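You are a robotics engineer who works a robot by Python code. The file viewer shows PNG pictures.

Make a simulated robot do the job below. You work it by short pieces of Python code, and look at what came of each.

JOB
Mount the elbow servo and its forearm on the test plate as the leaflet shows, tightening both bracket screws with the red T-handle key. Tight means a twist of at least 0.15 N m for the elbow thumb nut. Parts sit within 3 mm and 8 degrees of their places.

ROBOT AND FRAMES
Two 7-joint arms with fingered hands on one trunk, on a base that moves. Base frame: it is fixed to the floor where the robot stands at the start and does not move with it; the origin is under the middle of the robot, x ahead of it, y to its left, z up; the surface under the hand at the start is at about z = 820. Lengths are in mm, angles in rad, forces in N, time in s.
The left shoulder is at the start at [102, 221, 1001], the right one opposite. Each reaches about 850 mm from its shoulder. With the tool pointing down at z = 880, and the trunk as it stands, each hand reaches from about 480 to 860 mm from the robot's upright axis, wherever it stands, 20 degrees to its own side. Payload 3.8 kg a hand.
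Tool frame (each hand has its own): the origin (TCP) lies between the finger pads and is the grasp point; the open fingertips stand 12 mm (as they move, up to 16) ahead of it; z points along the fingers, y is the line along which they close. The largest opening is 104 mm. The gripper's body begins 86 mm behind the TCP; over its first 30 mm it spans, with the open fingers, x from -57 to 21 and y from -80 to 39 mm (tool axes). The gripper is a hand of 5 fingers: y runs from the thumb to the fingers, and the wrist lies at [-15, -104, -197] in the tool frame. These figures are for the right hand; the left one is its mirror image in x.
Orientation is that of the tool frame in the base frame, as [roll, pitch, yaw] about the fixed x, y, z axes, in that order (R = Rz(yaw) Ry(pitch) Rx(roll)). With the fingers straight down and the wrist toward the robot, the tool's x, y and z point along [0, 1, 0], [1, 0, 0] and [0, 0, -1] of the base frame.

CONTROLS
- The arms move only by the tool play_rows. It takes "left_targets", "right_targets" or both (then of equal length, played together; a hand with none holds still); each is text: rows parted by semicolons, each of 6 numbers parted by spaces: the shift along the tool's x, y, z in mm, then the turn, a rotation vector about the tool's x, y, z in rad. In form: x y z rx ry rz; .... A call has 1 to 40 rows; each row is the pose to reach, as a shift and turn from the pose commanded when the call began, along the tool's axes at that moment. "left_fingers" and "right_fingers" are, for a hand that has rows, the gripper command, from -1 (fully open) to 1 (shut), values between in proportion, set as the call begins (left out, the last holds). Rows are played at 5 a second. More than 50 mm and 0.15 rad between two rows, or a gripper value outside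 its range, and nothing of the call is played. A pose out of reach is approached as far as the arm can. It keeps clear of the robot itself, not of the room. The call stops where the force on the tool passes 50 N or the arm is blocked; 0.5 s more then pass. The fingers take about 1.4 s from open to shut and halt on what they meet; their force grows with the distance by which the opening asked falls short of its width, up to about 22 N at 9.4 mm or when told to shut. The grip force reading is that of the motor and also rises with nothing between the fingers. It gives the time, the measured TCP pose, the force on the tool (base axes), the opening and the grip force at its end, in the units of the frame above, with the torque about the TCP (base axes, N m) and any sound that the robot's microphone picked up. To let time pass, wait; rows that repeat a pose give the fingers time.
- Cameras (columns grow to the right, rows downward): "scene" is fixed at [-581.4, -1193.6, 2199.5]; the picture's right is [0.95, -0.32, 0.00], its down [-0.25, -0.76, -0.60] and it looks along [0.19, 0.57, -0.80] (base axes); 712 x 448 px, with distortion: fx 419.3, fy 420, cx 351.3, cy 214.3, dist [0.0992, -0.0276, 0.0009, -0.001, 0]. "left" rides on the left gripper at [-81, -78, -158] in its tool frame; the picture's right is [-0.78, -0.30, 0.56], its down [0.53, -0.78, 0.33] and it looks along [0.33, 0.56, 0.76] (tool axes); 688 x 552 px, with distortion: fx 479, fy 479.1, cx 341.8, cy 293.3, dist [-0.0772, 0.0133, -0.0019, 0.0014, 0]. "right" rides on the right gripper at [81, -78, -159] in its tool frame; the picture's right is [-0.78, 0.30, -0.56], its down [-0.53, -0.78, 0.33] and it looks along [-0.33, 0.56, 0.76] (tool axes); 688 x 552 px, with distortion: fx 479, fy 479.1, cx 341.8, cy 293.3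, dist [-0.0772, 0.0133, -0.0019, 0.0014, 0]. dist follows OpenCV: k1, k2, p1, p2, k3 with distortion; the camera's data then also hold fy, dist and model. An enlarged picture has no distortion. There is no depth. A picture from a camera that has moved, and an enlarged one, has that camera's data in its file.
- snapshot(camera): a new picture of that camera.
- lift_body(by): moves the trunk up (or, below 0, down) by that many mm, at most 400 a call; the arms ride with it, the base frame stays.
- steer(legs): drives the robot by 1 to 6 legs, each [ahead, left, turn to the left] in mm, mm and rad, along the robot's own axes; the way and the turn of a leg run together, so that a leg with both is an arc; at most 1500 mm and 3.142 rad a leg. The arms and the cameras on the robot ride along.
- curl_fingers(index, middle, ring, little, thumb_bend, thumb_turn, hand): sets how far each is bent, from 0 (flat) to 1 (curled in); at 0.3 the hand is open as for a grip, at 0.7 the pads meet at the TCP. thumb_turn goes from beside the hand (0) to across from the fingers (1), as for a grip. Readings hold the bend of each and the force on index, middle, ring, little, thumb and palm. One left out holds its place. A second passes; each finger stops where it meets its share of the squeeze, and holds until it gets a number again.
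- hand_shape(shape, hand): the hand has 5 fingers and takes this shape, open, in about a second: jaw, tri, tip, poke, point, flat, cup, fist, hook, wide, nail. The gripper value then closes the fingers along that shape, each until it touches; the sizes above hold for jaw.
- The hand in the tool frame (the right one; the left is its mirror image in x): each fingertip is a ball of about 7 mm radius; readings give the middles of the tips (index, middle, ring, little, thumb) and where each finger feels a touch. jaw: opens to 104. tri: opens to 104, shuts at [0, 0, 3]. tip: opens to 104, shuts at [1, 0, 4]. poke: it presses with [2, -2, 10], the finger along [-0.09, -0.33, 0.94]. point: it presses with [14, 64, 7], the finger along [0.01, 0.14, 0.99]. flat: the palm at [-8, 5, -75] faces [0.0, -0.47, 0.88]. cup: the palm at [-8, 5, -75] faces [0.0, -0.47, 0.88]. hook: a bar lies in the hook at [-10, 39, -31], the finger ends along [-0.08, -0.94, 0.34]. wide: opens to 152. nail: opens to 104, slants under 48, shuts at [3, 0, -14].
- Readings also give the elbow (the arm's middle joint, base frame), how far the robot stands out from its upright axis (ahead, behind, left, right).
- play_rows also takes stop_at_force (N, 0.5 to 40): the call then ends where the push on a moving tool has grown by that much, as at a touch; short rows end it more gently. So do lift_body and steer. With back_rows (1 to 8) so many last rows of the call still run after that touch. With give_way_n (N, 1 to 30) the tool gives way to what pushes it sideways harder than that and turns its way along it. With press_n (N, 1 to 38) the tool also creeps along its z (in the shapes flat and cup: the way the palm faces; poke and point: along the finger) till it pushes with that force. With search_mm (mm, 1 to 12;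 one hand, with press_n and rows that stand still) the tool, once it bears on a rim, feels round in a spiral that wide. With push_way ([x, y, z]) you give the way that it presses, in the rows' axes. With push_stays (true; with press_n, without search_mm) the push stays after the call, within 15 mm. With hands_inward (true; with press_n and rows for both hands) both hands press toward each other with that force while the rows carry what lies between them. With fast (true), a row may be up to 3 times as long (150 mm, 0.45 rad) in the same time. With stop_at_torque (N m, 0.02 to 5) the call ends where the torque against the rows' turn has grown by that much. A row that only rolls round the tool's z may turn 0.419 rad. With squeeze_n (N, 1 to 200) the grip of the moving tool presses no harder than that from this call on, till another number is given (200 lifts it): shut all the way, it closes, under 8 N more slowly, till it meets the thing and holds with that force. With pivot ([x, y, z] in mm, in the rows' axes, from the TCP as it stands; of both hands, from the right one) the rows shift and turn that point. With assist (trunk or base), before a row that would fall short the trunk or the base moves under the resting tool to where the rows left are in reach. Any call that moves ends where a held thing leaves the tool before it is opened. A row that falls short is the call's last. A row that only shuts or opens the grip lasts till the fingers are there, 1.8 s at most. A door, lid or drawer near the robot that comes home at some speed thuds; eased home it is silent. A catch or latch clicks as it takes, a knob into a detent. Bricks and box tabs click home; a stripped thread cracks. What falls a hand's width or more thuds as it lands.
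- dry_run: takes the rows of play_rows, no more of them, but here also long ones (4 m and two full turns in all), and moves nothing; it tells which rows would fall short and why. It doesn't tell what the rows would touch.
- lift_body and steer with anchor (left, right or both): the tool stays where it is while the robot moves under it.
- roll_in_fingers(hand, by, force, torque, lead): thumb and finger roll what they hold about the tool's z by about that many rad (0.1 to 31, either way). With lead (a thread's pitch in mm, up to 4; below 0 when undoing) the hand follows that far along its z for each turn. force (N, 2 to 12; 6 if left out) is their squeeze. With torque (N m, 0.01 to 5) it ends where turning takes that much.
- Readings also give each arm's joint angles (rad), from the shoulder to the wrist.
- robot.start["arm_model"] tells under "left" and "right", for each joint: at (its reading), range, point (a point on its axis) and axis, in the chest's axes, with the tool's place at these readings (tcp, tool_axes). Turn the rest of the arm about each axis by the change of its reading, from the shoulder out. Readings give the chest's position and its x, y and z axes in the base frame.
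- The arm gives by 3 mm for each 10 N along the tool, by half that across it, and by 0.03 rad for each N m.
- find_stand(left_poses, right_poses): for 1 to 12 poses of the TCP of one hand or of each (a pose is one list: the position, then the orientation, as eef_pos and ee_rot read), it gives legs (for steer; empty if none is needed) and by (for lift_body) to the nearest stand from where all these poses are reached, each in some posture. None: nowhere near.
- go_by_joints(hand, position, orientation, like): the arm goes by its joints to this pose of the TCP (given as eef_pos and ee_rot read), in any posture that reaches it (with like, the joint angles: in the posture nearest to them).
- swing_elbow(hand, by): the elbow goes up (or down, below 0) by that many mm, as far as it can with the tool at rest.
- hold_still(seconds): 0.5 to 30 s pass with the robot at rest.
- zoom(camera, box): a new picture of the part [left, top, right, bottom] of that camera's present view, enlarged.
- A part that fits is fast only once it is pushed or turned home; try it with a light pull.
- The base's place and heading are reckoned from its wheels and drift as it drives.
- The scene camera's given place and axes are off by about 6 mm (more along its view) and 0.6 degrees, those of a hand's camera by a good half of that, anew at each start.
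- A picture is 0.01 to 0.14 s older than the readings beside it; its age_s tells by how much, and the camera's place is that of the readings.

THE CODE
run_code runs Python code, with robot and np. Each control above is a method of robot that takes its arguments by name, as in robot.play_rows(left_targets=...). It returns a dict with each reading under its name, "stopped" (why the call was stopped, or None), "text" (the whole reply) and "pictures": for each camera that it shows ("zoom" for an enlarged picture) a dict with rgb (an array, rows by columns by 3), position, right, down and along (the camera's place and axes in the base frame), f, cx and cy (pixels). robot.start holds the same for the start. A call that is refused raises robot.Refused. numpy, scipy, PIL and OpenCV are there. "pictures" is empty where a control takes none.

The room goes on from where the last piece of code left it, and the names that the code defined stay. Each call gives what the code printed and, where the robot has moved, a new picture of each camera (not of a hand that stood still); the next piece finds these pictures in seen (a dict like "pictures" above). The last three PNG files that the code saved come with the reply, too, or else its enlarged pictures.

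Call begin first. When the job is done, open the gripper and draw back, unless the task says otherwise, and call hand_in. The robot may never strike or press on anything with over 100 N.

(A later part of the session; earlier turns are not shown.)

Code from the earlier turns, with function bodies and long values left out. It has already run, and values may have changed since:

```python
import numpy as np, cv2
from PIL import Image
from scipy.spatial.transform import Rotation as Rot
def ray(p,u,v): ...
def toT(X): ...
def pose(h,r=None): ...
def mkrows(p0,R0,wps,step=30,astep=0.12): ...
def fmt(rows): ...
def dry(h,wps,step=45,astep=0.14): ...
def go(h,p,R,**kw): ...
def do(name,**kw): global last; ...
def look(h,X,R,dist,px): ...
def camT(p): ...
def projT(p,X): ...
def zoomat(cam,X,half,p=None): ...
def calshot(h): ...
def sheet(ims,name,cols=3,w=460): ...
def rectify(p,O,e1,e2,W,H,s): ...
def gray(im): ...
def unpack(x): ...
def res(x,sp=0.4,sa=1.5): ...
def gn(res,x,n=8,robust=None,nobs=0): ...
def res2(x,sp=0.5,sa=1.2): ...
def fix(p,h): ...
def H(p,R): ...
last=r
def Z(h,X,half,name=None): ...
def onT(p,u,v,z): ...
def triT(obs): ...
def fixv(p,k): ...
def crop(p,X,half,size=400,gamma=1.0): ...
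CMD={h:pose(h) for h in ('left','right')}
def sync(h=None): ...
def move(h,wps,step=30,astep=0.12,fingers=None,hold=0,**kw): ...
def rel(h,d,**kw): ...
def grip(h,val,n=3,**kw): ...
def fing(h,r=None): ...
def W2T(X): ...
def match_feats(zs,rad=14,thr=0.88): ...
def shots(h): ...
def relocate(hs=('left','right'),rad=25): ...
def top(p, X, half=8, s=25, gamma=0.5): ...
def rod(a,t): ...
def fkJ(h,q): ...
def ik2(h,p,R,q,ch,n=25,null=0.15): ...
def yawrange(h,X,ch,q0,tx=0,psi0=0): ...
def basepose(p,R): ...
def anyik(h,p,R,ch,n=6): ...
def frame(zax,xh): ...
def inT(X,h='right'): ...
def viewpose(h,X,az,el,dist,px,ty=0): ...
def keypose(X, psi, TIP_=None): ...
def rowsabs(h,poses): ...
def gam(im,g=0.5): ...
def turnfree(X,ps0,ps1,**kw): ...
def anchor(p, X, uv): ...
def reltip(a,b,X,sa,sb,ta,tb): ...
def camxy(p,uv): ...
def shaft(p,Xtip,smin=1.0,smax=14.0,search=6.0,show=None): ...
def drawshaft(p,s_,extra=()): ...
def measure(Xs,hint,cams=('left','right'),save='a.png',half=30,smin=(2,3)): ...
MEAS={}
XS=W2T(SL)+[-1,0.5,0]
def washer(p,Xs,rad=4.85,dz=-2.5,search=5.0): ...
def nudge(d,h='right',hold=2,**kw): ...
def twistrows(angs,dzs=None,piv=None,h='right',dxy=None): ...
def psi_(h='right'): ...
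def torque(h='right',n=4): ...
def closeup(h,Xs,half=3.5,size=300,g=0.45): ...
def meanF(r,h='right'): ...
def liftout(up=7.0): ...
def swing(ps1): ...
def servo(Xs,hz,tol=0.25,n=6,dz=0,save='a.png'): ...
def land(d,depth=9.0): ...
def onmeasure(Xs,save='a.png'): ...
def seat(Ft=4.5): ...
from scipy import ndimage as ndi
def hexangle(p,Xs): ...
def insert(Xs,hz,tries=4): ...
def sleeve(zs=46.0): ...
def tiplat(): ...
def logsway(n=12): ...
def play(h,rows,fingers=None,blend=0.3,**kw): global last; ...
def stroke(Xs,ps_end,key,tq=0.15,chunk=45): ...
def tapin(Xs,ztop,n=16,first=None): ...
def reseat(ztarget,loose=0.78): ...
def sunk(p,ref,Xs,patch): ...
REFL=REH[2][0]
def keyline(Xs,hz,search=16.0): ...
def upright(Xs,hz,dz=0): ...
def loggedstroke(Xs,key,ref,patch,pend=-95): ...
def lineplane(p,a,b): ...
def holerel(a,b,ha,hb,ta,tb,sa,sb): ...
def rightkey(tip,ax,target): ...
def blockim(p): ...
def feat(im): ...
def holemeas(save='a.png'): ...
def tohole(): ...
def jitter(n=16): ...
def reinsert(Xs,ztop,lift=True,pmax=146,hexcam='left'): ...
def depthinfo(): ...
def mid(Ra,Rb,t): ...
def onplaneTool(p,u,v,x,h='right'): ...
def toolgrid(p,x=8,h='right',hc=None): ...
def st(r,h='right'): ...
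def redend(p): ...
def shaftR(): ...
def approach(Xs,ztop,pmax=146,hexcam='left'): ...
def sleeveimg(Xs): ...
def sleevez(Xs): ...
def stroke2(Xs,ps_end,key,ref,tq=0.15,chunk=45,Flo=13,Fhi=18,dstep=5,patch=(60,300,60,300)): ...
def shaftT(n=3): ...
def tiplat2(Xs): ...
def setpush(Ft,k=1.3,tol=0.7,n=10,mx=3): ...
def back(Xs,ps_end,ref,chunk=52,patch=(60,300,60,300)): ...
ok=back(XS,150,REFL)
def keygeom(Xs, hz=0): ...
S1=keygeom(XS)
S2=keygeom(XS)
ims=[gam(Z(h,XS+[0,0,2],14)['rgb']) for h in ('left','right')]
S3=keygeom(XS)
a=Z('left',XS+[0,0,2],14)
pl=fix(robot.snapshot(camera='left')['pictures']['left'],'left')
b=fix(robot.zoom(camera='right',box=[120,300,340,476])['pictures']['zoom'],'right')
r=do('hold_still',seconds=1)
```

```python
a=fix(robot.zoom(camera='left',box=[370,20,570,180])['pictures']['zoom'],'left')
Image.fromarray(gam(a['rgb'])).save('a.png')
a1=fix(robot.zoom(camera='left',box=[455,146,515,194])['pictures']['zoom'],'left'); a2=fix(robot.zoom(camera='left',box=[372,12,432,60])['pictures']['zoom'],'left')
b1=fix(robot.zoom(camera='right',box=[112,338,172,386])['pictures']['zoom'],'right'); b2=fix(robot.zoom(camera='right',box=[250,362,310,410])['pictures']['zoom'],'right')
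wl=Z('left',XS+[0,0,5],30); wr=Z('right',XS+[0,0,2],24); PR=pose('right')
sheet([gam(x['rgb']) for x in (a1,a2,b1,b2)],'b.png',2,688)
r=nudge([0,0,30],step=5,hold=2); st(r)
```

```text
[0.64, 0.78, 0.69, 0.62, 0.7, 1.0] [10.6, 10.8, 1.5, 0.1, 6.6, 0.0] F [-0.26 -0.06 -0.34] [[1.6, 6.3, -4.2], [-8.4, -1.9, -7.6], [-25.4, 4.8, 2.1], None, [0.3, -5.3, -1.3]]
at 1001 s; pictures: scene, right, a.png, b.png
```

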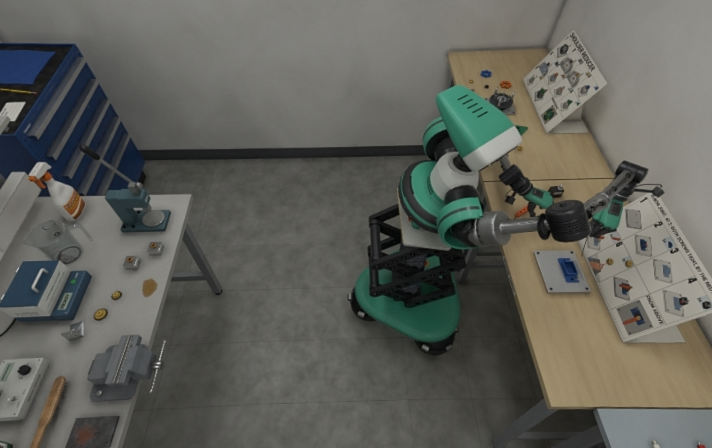

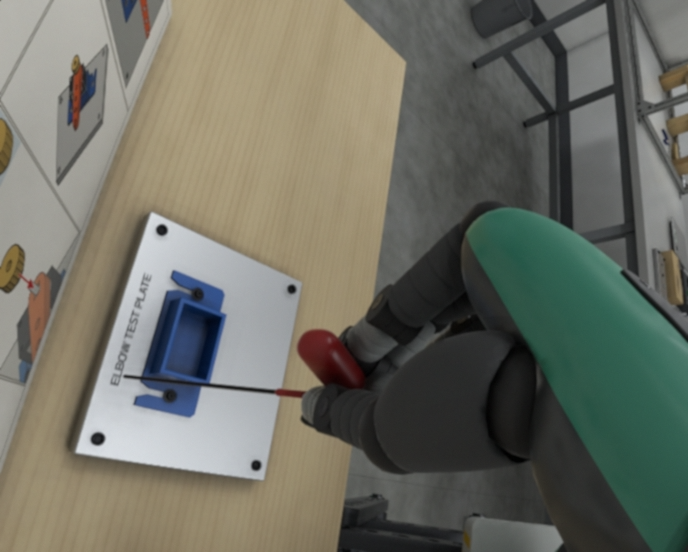

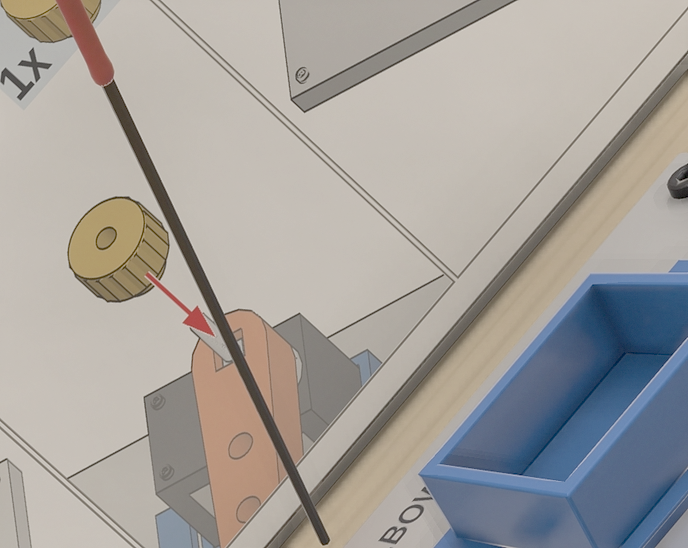

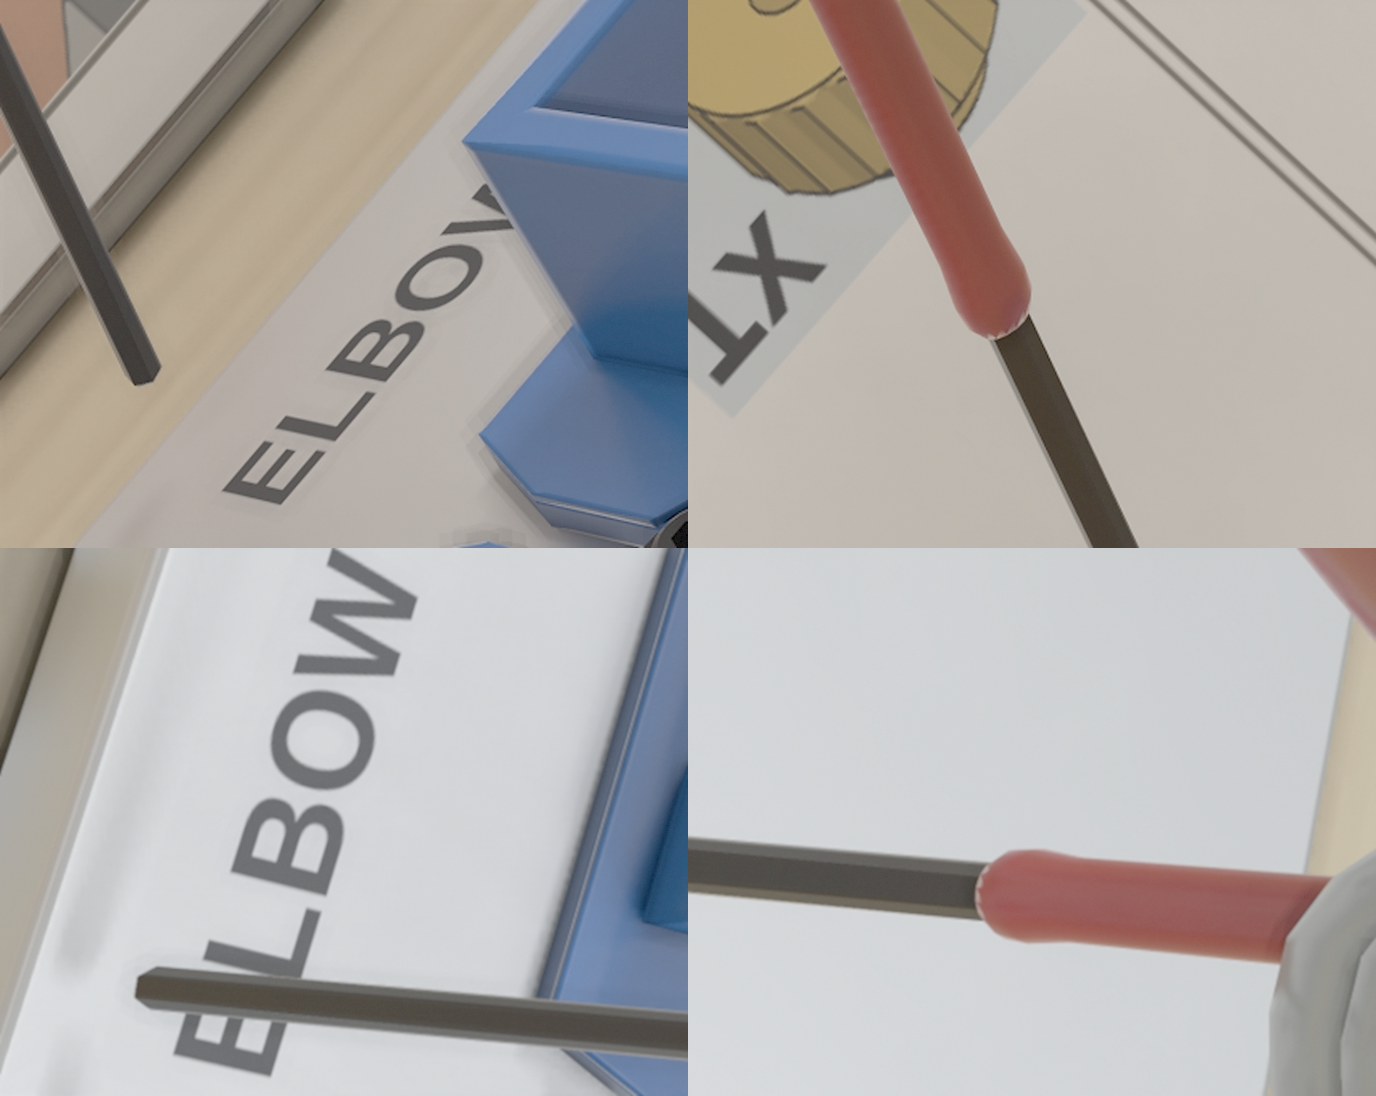

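```python
def shifted(p,w):
    uv,ws,C=washer(w,XS); q=anchor(w,C,uv); p=dict(p); p['position']=p['position']+q['position']-w['position']; return p
A1,A2,B1,B2=shifted(a1,wl),shifted(a2,wl),shifted(b1,wr),shifted(b2,wr)
tp,e=triT([(A1,145,372),(B1,155,441)]); sl,e2=triT([(A2,322,327),(B2,302,343)]); print(tp-XS,e,sl-XS,e2,np.linalg.norm(sl-tp))
ax=(sl-tp)/np.linalg.norm(sl-tp); im=cv2.GaussianBlur(A2['rgb'].astype(np.float32),(0,0),1.2)
red=ndi.binary_opening((im[...,0]>1.7*im[...,1]+5)&(im[...,1]<1.35*im[...,2]+3),iterations=2); ys,xs=np.where(red)
t0=projT(A2,tp+ax*114)[0]; t1=projT(A2,tp+ax*115)[0]; dd=t1-t0; t=((np.c_[xs,ys]-t0)@dd)/(dd@dd); print('L',114+np.sort(t)[:40].mean())
P,R=PR; TIP=R.T@(tp-P); HC=R.T@(tp+161*ax-P); print(TIP,HC)
print('pressed',np.linalg.norm(S1[0]-S1[2]),'light',np.linalg.norm(S2[0]-S2[2]))
# head-top height above the washer, from the empty socket's centre
a=Z('left',XS+[0,0,2],14); b=Z('right',XS+[0,0,2],14); sheet([gam(a['rgb']),gam(b['rgb'])],'a.png',2,688)
for p in (a,b):
    uv,ws,C=washer(p,XS); print(uv,ws,projT(anchor(p,C,uv),XS))
```

```text
[45.19 -0.34  2.59] [0.06, 0.06] [ 16.35   0.9  115.26] [0.31, 0.31] 116.31024943699086
L 116.51053070209873
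[ 62.62   2.16 140.5 ] [-10.    -1.12  -3.16]
pressed 115.18853543782734 light 115.63466455839841
[391.16 374.11] 0.8016218 [[368.02 336.02]]
[327.19 288.2 ] 0.78449655 [[349.49 288.58]]
at 1001 s; pictures: a.png
```

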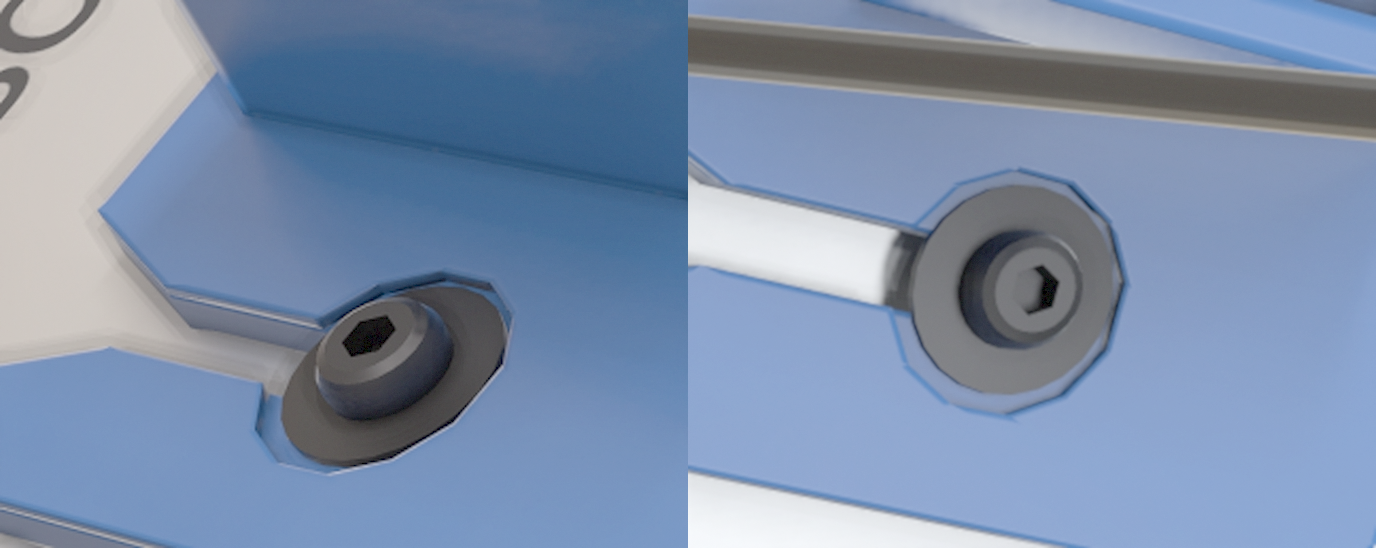

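```python
def sunk2(Xs,ref,n=3,patch=(60,300,60,300)):
    return np.round([sunk(Z('left',Xs+[0,0,5],30),ref,Xs,patch)[0] for i in range(n)],2)
print('hex',hexangle(Z('left',XS+[0,0,1],24),XS),hexangle(Z('right',XS+[0,0,1],24),XS),sunk2(XS,REFL))
# the key may have swung further while it was lifted: re-aim from the right camera with the handle centre kept
b=fix(robot.snapshot(camera='right')['pictures']['right'],'right'); pl=fix(robot.snapshot(camera='left')['pictures']['left'],'left')
P,R=pose('right'); print(projT(b,P+R@TIP),projT(pl,P+R@TIP))
for ps in (-100,-80,-60):
    rows=mkrows(*CMD['right'],[keypose(XS+[0,0,30],ps)],10,0.06); print(ps,robot.dry_run(right_targets=fmt(rows))['text'][:150])
Image.fromarray(gam(pl['rgb'])).save('a.png')
```

```text
hex (np.float64(31.05067960497478), np.float64(4.0275), np.complex128(0.02-0.04j)) (np.float64(4.532779951191242), np.float64(2.5975), np.complex128(-0.27+0.03j)) [1.18 1.18 1.18]
[[122.13 374.02]] [[444.05 142.42]]
-100 every row is in reach
right fingertips at the last pose, as now bent (base frame): [[423.0, -648.0, 1018.0], [427.0, -634.0, 1040.0], [400.0, -638.0, 
-80 every row is in reach
right fingertips at the last pose, as now bent (base frame): [[426.0, -647.0, 1018.0], [426.0, -632.0, 1040.0], [402.0, -645.0, 
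-60 every row is in reach
right fingertips at the last pose, as now bent (base frame): [[429.0, -644.0, 1018.0], [424.0, -631.0, 1040.0], [406.0, -651.0,
at 1001 s; pictures: scene, a.png
```

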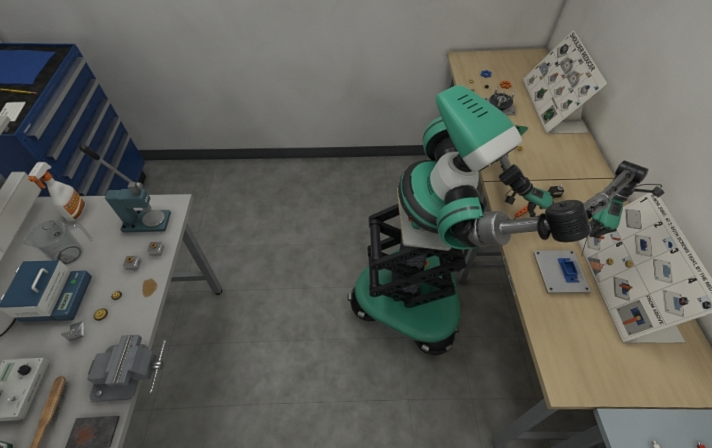

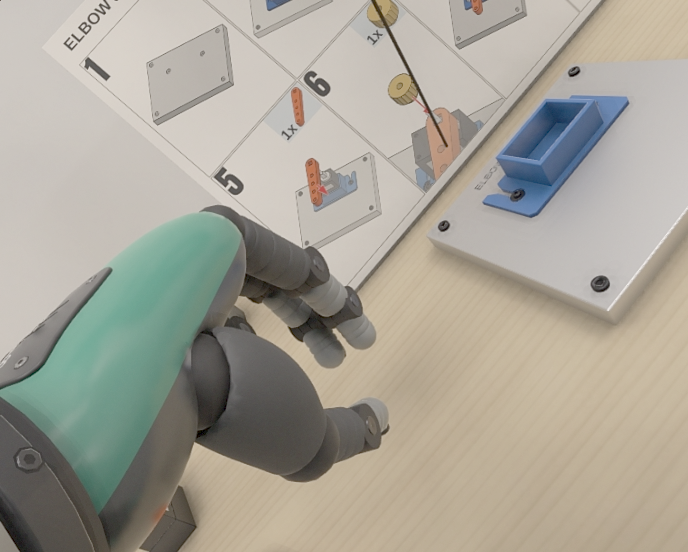

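```python
def fixedzoom(h,box): return fix(robot.zoom(camera=h,box=box)['pictures']['zoom'],h)
BOXL=[487,171,547,219]
G0=fixedzoom('left',BOXL); im=gam(G0['rgb']).copy()
uv,ws,C=washer(G0,XS); q=anchor(G0,C,uv); c0=projT(q,XS)[0]; dzpx=projT(q,XS+[0,0,-1])[0]-c0; print(c0,dzpx)
def subpix(cc):
    _,mx,_,(px,py)=cv2.minMaxLoc(cc); f=lambda a,b,c:0.5*(a-c)/(a-2*b+c)
    if 0<px<cc.shape[1]-1 and 0<py<cc.shape[0]-1: return np.array([px+f(*cc[py,px-1:px+2]),py+f(*cc[py-1:py+2,px])]),mx
    return np.array([px,py],float),mx
def gfeat(p):
    g=np.log(p['rgb'].astype(np.float32).mean(2)+6); return cv2.GaussianBlur(g,(0,0),1.3)-cv2.GaussianBlur(g,(0,0),7)
def pshift(f0,f1,box,m=30,c=(0,0)):
    x0,y0,x1,y1=box; cx,cy=int(round(c[0])),int(round(c[1])); s,mx=subpix(cv2.matchTemplate(f1[y0+cy-m:y1+cy+m,x0+cx-m:x1+cx+m],f0[y0:y1,x0:x1],cv2.TM_CCOEFF_NORMED)); return s-m+[cx,cy],mx
HB=[int(c0[0]-8),int(c0[1]+14),int(c0[0]+48),int(c0[1]+52)]; FB=[int(c0[0]-170),int(c0[1]+45),int(c0[0]-60),int(c0[1]+150)]
for B_ in (HB,FB): cv2.rectangle(im,tuple(B_[:2]),tuple(B_[2:]),(255,255,0),1)
Image.fromarray(im).save('a.png')
r=go('right',*keypose(XS+[0,0,30],-95),step=10,astep=0.06,hold=2); st(r)
```

```text
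[327.84 251.61] [ 7.31 12.03]
[0.64, 0.78, 0.69, 0.62, 0.7, 1.0] [10.7, 10.6, 1.4, 0.0, 6.6, 0.0] F [ 0.22  0.24 -0.35] [[1.3, 5.9, -3.5], [-6.6, -1.9, -8.3], [-26.3, 5.0, 2.3], None, [0.4, -4.9, -1.0]]
at 1003 s; pictures: scene, right, a.png
```

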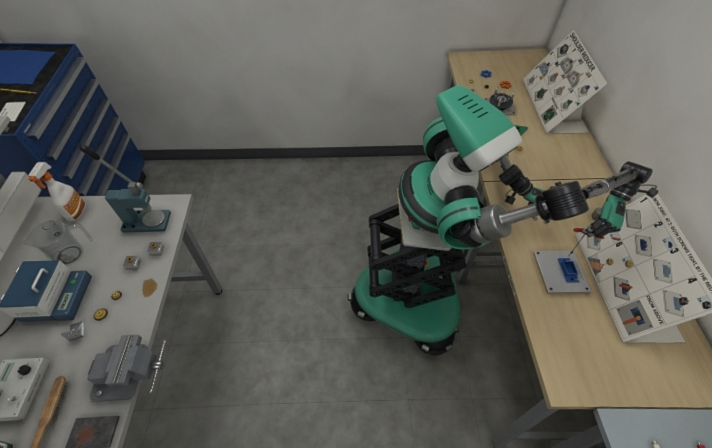

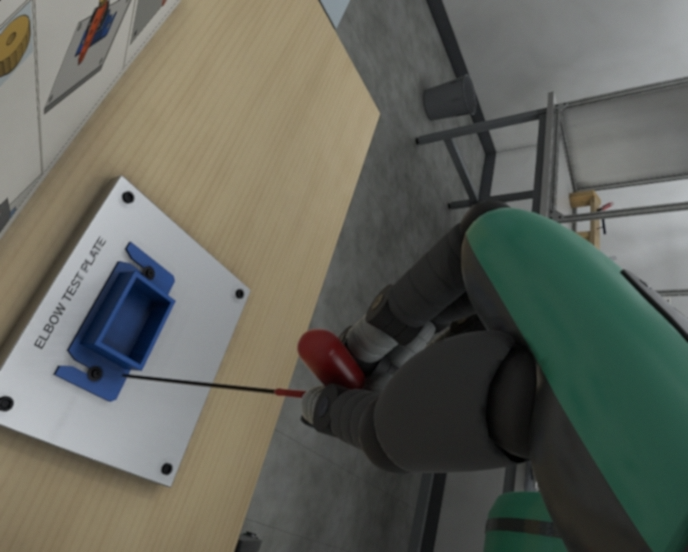

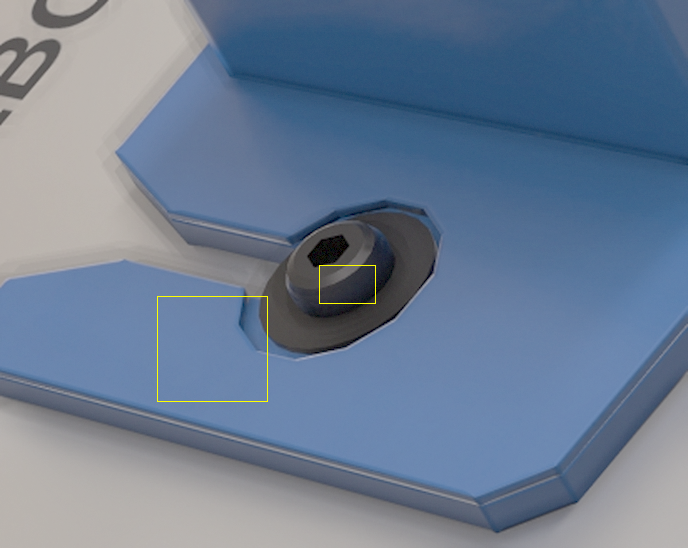

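```python
HB=[298,272,398,322]; FB=[100,120,200,250]; F0=gfeat(G0)
def gauge():
    f=gfeat(fixedzoom('left',BOXL)); s2,m2=pshift(F0,f,FB); s1,m1=pshift(F0,f,HB,m=22,c=s2); d=s1-s2
    return round(float(d@dzpx/(dzpx@dzpx)),3),round(float(m1),2)
def keyline(Xs,hz,search=12.0):
    planes=[];q_=[]
    for h,c,half,s0,s1 in (('right',35,60,8,34),('left',22,65,6,36)):
        p=Z(h,np.array(Xs)+[0,0,c],half); uv,ws,C=washer(p,Xs); q=anchor(p,C,uv)
        s_=shaft(q,np.array(Xs)+[0,0,hz],s0,s1,search=search)
        o,d1=ray(q,*s_['pt']);_,d2=ray(q,*(s_['pt']+100*s_['d'])); n=toT(np.cross(d1,d2)); n/=np.linalg.norm(n); planes.append((n,n@toT(o))); MEAS[h]=drawshaft(q,s_,[uv]); q_+=[round(float(s_['score']),2),round(float(ws),2)]
    Y=np.linalg.solve(np.array([planes[0][0],planes[1][0],[0,0,1]]),[planes[0][1],planes[1][1],Xs[2]+hz]); ax=np.cross(planes[0][0],planes[1][0]); ax/=ax[2]
    keyline.q=q_
    if min(q_[0],q_[2])<0.08 or min(q_[1],q_[3])<0.4: print('weak keyline',q_); return np.array([99,99,0.]),ax
    return Y-Xs,ax
print(gauge())
r=nudge([0,0,-12],step=4,hold=2); print(keyline(XS,19),keyline.q); sheet([MEAS['left'],MEAS['right']],'a.png',2,600)
```

```text
(-0.01, 0.99)
(array([ 0.8 ,  0.09, 19.  ]), array([-0.02, -0.  ,  1.  ])) [0.26, 0.72, 0.31, 0.61]
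at 1004 s; pictures: scene, right, a.png
```

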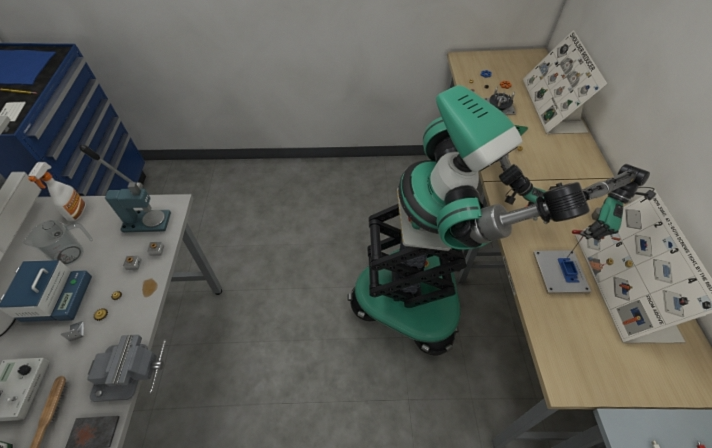

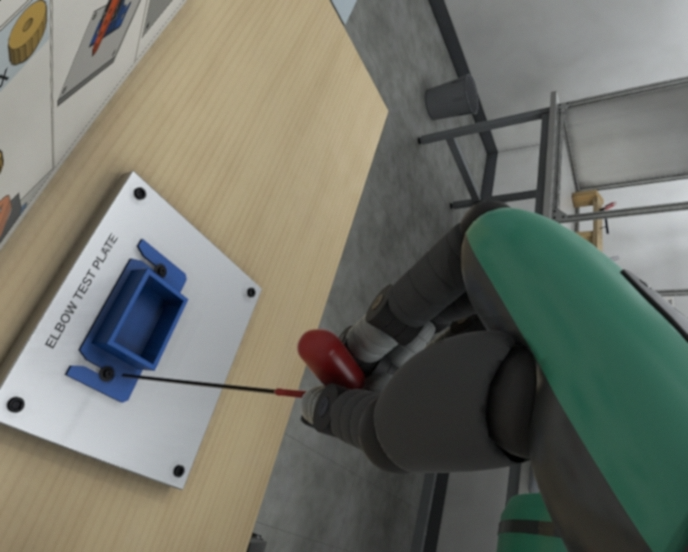

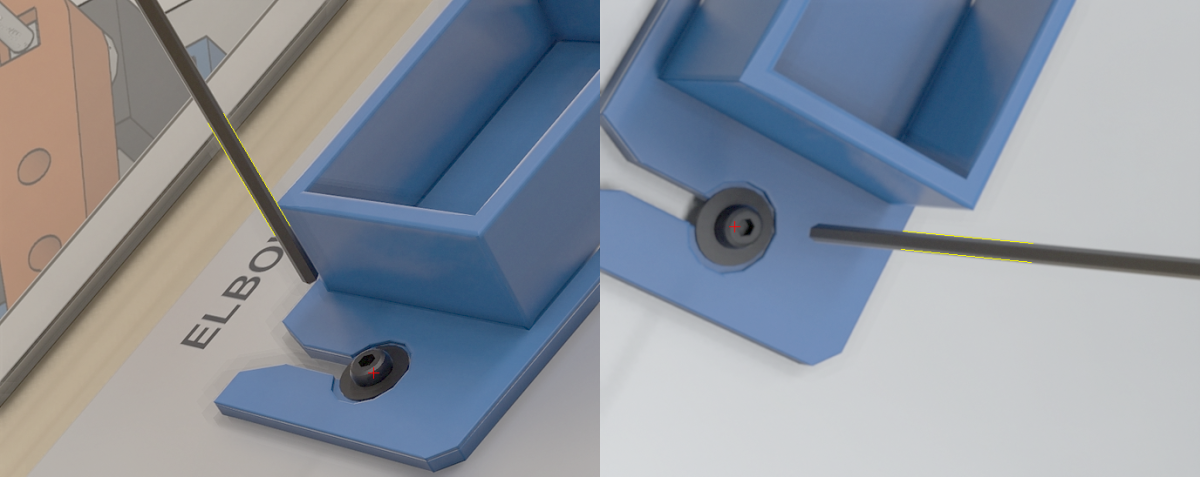

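```python
r=swing(-107); print(r['stopped'],psi_())
upright(XS,19,dz=-15.0); d=servo(XS,4.0,tol=0.2,n=4,save=None)
S4=keygeom(XS,4); print(S4[:3])
a=Z('left',XS+[0,0,2],14); b=Z('right',XS+[0,0,2],14); sheet([gam(a['rgb']),gam(b['rgb'])],'a.png',2,688); print(gauge())
```

```text
None -107.0
 keyline [-0.45  1.11 19.  ] [-0.021, -0.003, 1.0] [0.27, 0.71, 0.37, 0.6]
  servo [2.38 0.06] [-0. -0.] [(0.72, 0.393, 2.15), (0.68, 0.241, 2.25)]
  servo [2.23 0.13] [-0.03 -0.  ] [(0.73, 0.375, 2.1), (0.7, 0.249, 2.25)]
  servo [2.24 0.09] [-0.05 -0.  ] [(0.72, 0.366, 2.1), (0.71, 0.246, 2.25)]
  servo [2.17 0.08] [-0.05 -0.  ] [(0.72, 0.362, 2.1), (0.7, 0.249, 2.25)]
(array([ -5.76,  -0.61, 117.22]), array([-0.07, -0.01,  1.  ]), array([ 1.98, -0.  ,  4.  ]))
(-0.042, 0.96)
at 1010 s; pictures: scene, right, a.png
```

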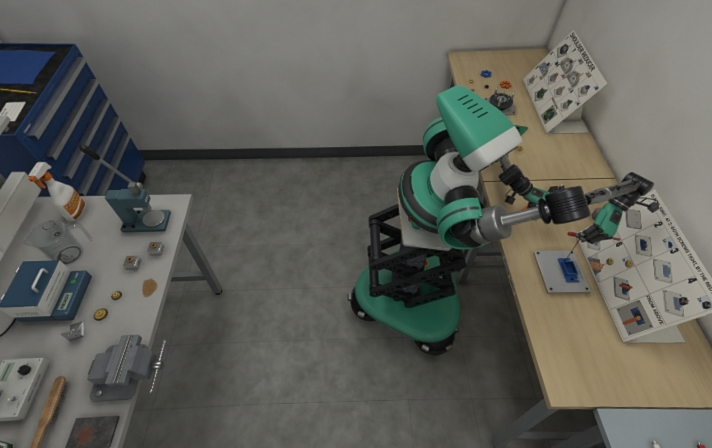

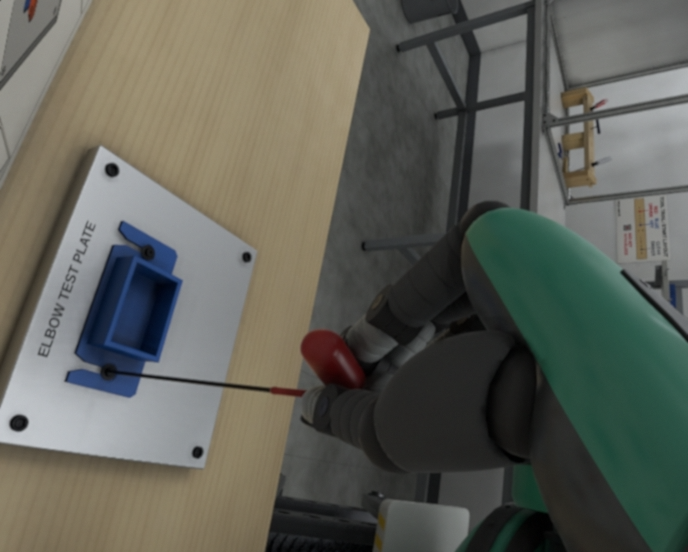

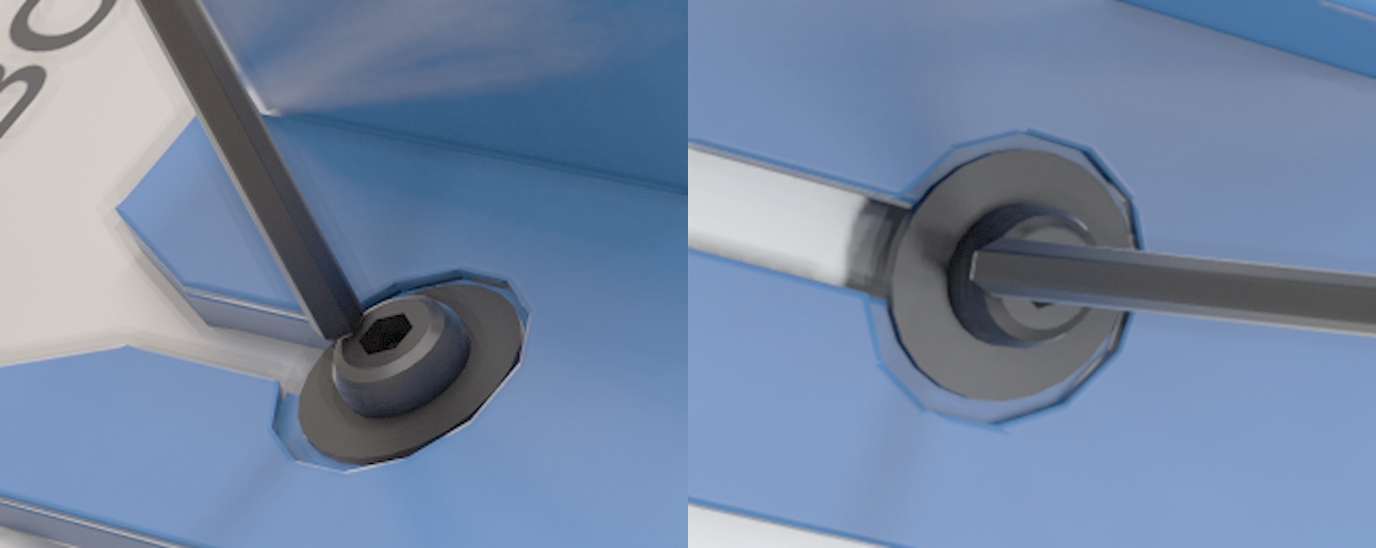

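```python
uv,ws,C=washer(a,XS); A=anchor(a,XS,(385,333)); uv,ws,C=washer(b,XS); B=anchor(b,C,uv)
tp,e=triT([(A,340,322),(B,300,268)]); print(tp-XS,e,'L',np.linalg.norm(S4[0]-(tp-XS)),meanF(last))
r=nudge([0,0,8],step=2,hold=3); st(r); d,ax=keyline(XS,8); print(d,ax,keyline.q)
a=Z('left',XS+[0,0,5],20); b=Z('right',XS+[0,0,5],20); sheet([gam(a['rgb']),gam(b['rgb'])],'a.png',2,688)
```

```text
[2.64 0.17 0.06] [0.13, 0.13] L 117.46754101916905 [0.51 0.   3.68]
[0.64, 0.78, 0.7, 0.62, 0.7, 1.0] [8.2, 10.0, 1.3, 0.0, 6.3, 0.0] F [-0.15  0.44 -0.08] [[2.1, 5.7, -4.0], [-7.2, -2.7, -8.1], [-25.8, 3.7, 3.1], None, [1.2, -5.0, -0.9]]
[-0.16 -0.85  8.  ] [-0.05 -0.    1.  ] [0.27, 0.68, 0.33, 0.6]
at 1012 s; pictures: scene, right, a.png
```

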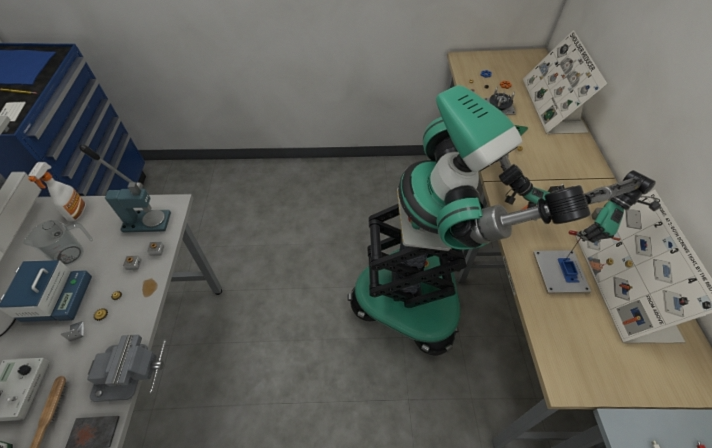

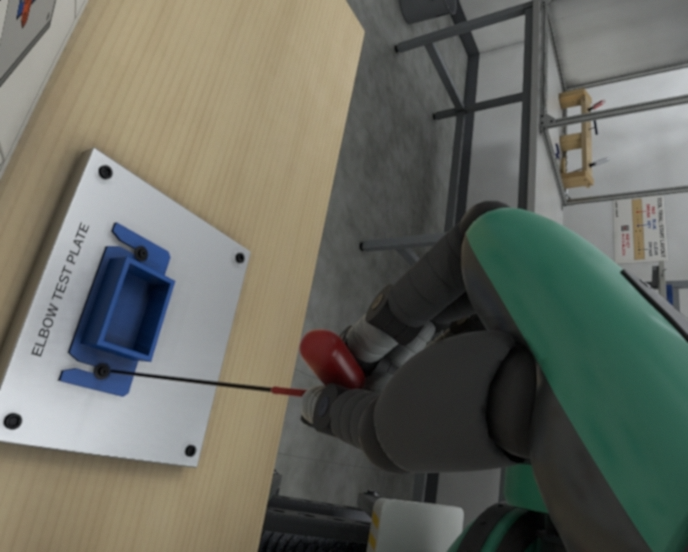

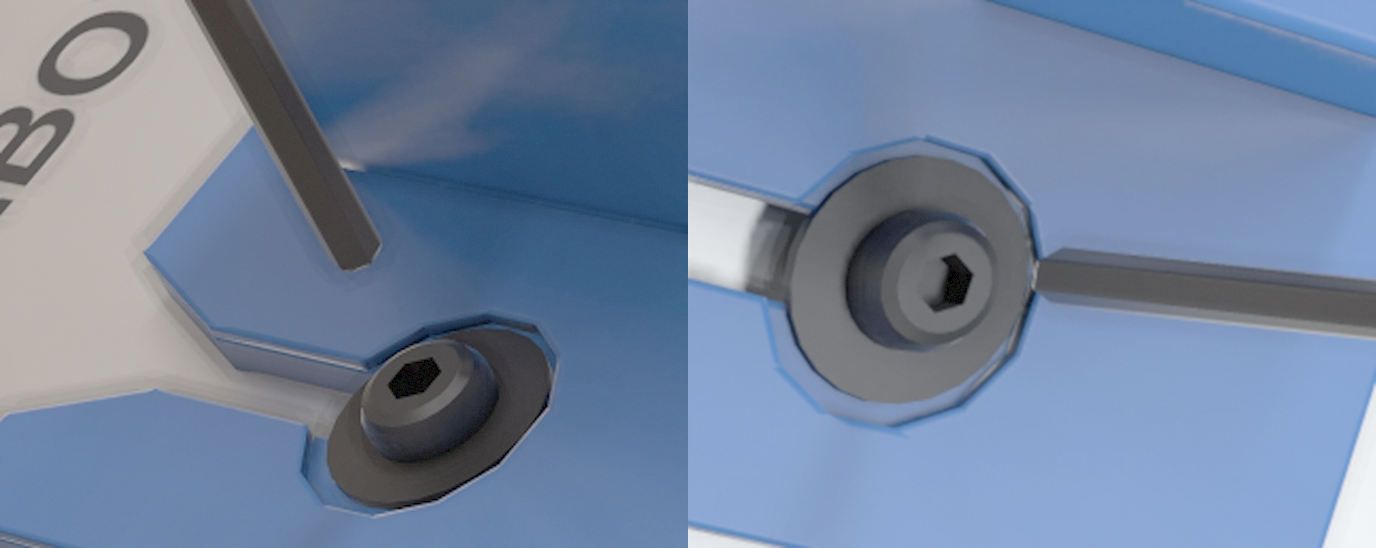

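```python
A=anchor(a,XS,(414,377)); uv,ws,C=washer(b,XS); B=anchor(b,C,uv)
tp,e=triT([(A,358,252),(B,370,275)]); print(tp-XS,e); hz=tp[2]-XS[2]
d=servo(XS,hz,tol=0.2,n=4,dz=3.2-hz,save=None)
z0=CMD['right'][0][2]
r=nudge([0,0,-7],step=0.7,hold=0,stop_at_force=1.2); d,ax,info=onmeasure(XS); print('down %.1f'%(z0-CMD['right'][0][2]),bool(r['stopped']),d[:2],info); st(r)
print(keygeom(XS)[:3])
```

```text
[-0.   -0.75  7.2 ] [0.03, 0.03]
  servo [-0.25 -0.73] [-0.04 -0.01] [(0.72, 0.32, 2.1), (0.76, 0.251, 2.2)]
  servo [-0.34  0.17] [-0.05  0.  ] [(0.72, 0.33, 2.1), (0.71, 0.253, 1.85)]
  servo [0.01 0.13] [-0.05  0.  ] [(0.74, 0.326, 2.1), (0.69, 0.253, 1.85)]
down 5.8 True [-0.03  0.4 ] [(0.74, 0.292, 2.1), (0.7, 0.252, 2.25)]
[0.64, 0.78, 0.7, 0.62, 0.7, 1.0] [8.0, 10.5, 1.3, 0.1, 6.2, 0.0] F [-0.78 -0.87  1.4 ] [[2.1, 6.0, -4.8], [-6.8, -1.8, -8.1], [-26.6, 3.6, 3.4], None, [0.7, -4.9, -0.8]]
(array([ -6.63,   0.22, 117.32]), array([-0.06, -0.  ,  1.  ]), array([0.09, 0.23, 0.  ]))
at 1016 s; pictures: scene, right, a.png
```

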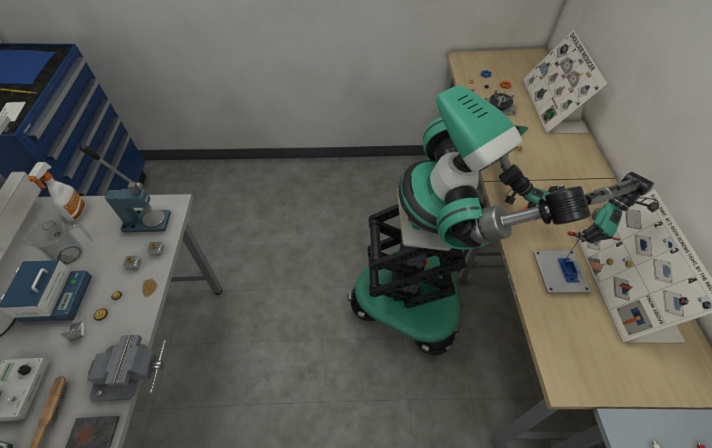

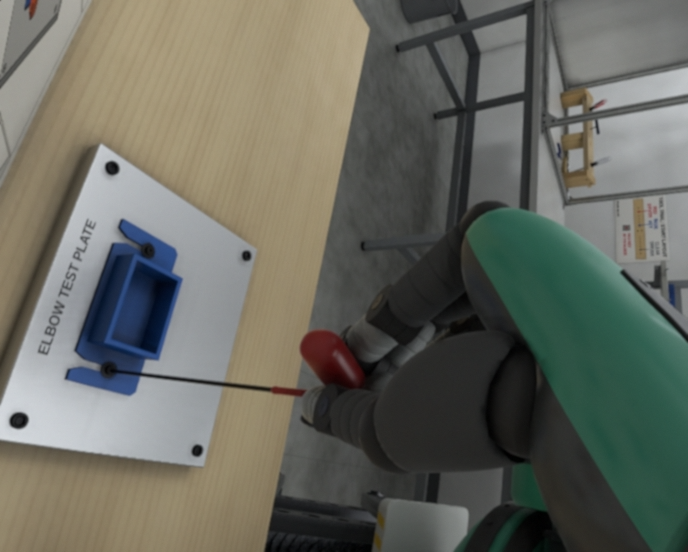

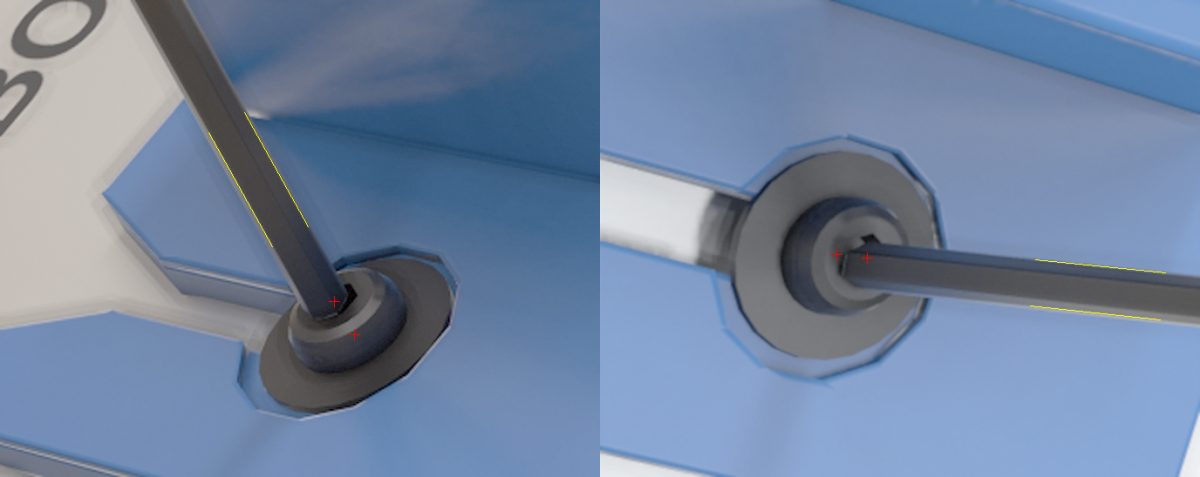

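```python
def depth(Xs):
    s,ax,d,_=keygeom(Xs); return 117.5-np.linalg.norm(s-d),d,ax
for i in range(4):
    dep,d,ax=depth(XS); d2,_,_=onmeasure(XS); print('depth %.1f'%dep,d2[:2],ax[:2],meanF(last))
    if dep>1.2 or np.hypot(*d2[:2])>1.2: break
    u=-d2[:2]/max(np.hypot(*d2[:2]),0.1)*1.2; angs=[2,5,8,5,2,0,0,0]
    r=play('right',twistrows(angs,dzs=[-0.2]*len(angs),dxy=[u]*len(angs)),blend=0)
dep,d,ax=depth(XS); print('depth %.1f'%dep); st(last); d2,_,_=onmeasure(XS)
```

```text
depth -0.0 [-0.03  0.4 ] [-0.06 -0.  ] [-0.78 -0.87  1.4 ]
depth 0.2 [ 1.77 -1.03] [-0.06 -0.01] [0.06 0.01 0.7 ]
depth 0.3
[0.64, 0.78, 0.7, 0.62, 0.7, 1.0] [7.8, 10.0, 1.3, 0.0, 6.4, 0.0] F [0.06 0.01 0.7 ] [[1.9, 5.8, -4.0], [-6.5, -2.7, -7.7], [-26.4, 3.7, 3.6], None, [0.9, -4.0, -1.1]]
at 1017 s; pictures: scene, a.png
```

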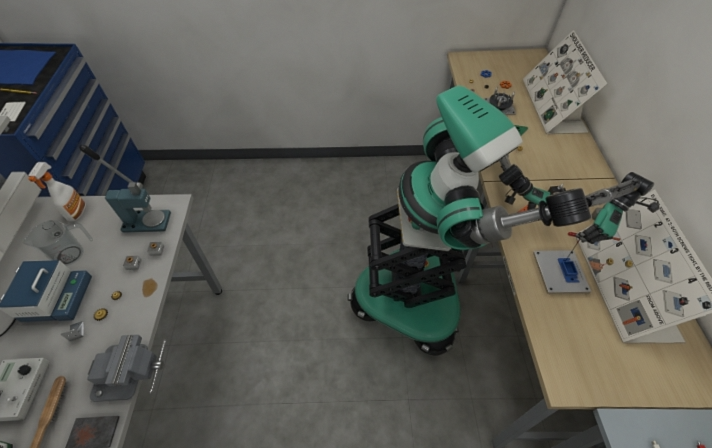

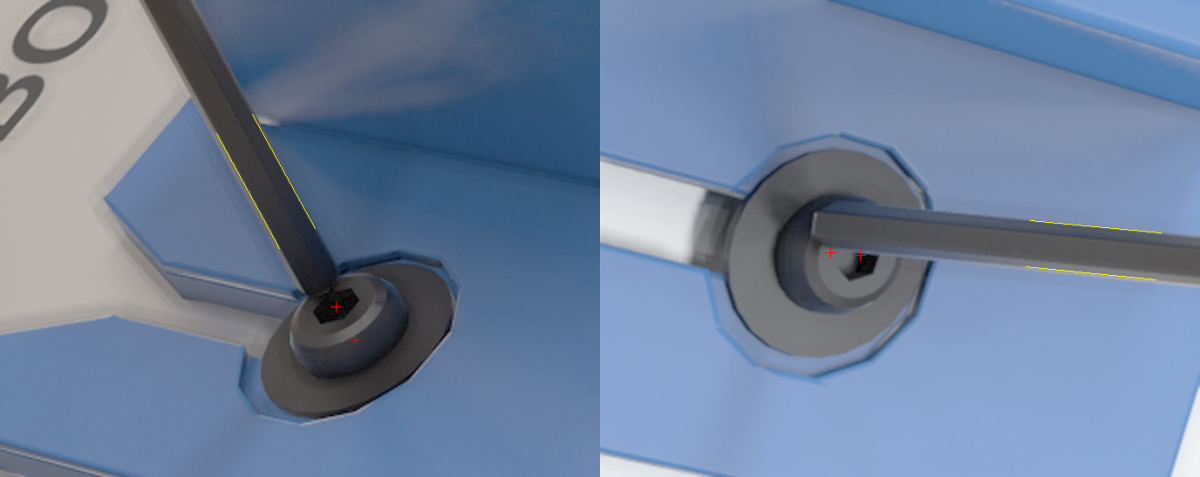

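```python
def taps(Xs,n=6,up=3.0,bias=np.zeros(2)):
    bias=bias.copy()
    for i in range(n):
        nudge([0,0,up],step=1,hold=2); z0=CMD['right'][0][2]
        for j in range(4):
            d,ax,info,_=measure(Xs,np.array([0,0,1.5]),smin=(3,7),half=24,save=None); e=d[:2]+ax[:2]*0-bias
            if min(x[0] for x in info)<0.45 or min(x[1] for x in info)<0.08 or np.hypot(*e)>6: print('lost',d,info); return False
            if np.hypot(*e)<0.17: break
            g=1.0 if np.hypot(*e)>1 else 0.8; nudge([-e[0]*g,-e[1]*g,0],hold=3)
        r=nudge([0,0,-up-3],step=0.7,hold=0,stop_at_force=1.2); dep,_,ax=depth(Xs); d2,_,info=onmeasure(Xs)
        print(' tap',i,'from',d[:2],'to',d2[:2],'depth %.1f'%dep,'down %.1f'%(z0-CMD['right'][0][2]),bool(r['stopped']),meanF(r))
        if dep>1.0 and np.hypot(*d2[:2])<0.7: return True
        if np.hypot(*d2[:2])<1.0: bias-=0.5*d2[:2]
    return False
print(taps(XS)); st(last)
```

```text
tap 0 from [-0.09  0.14] to [0.09 0.17] depth 0.2 down 2.8 True [ 0.24 -0.45  1.4 ]
 tap 1 from [ 0.05 -0.48] to [0.8  0.46] depth 0.0 down 4.3 True [0.23 0.6  2.2 ]
 tap 2 from [-0.29  0.06] to [-0.28  0.06] depth 0.0 down 1.5 True [-0.31 -1.04  0.8 ]
 tap 3 from [-0.31 -0.19] to [-0.74  0.12] depth 0.2 down 2.3 True [-0.45 -0.56  2.3 ]
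 tap 4 from [-0.53 -0.08] to [ 0.1  -1.24] depth -0.1 down 2.9 True [-0.21  0.35  1.5 ]
 tap 5 from [ 0.17 -0.91] to [0.32 0.35] depth 0.0 down 3.2 True [-0.69  0.2   1.1 ]
False
[0.64, 0.78, 0.7, 0.62, 0.7, 1.0] [8.0, 10.2, 1.0, 0.1, 6.4, 0.0] F [-0.69  0.2   1.1 ] [[2.4, 5.6, -3.8], [-6.5, -2.3, -7.6], [-26.7, 4.3, 4.0], None, [1.2, -4.2, -1.0]]
at 1053 s; pictures: scene, a.png
```

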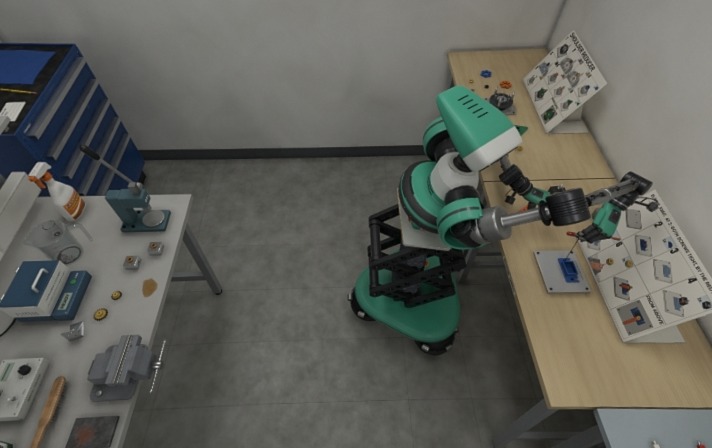

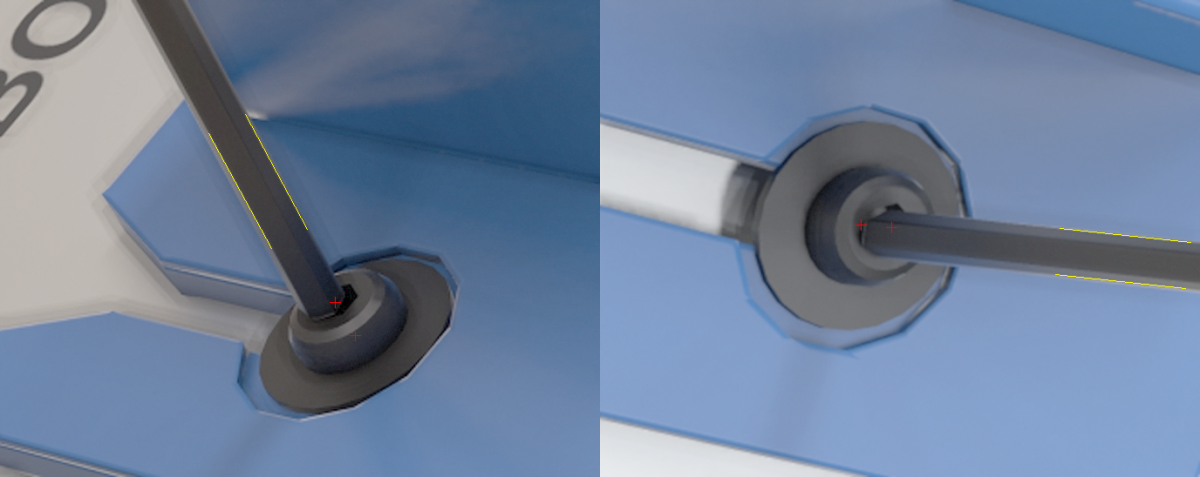

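```python
r=nudge([0,0,5],step=1.5,hold=2); d,ax=keyline(XS,4); print(d,ax)
axn=ax/np.linalg.norm(ax); P,R=CMD['right']; tip=XS+d+[0,0,-1.2]
# keep the pivot on the tip while the hand turns, and stand the key upright
Q=Rot.align_vectors([[0,0,1.]],[axn])[0].as_matrix(); TIP=R.T@(tip-P); HC=R.T@(tip+161*axn-P); print(TIP,HC)
rows=mkrows(P,R,[(tip+Q@(P-tip)+[-d[0],-d[1],3],Q@R)],3,0.02); r=play('right',rows+[rows[-1]]*2,blend=0)
r=swing(psi_()+30); print(psi_()); d,ax=keyline(XS,7); print(d,ax)
r=nudge([-d[0],-d[1],-2],hold=3)
a=Z('left',XS+[0,0,3],14); b=Z('right',XS+[0,0,3],14); sheet([gam(a['rgb']),gam(b['rgb'])],'a.png',2,688)
```

```text
[ 0.48 -0.58  4.  ] [-0.07  0.    1.  ]
[ 73.28   0.49 139.76] [-10.63   0.28   2.36]
-76.42053072893526
[-0.01  6.32  7.  ] [-0.06 -0.04  1.  ]
at 1058 s; pictures: scene, right, a.png
```

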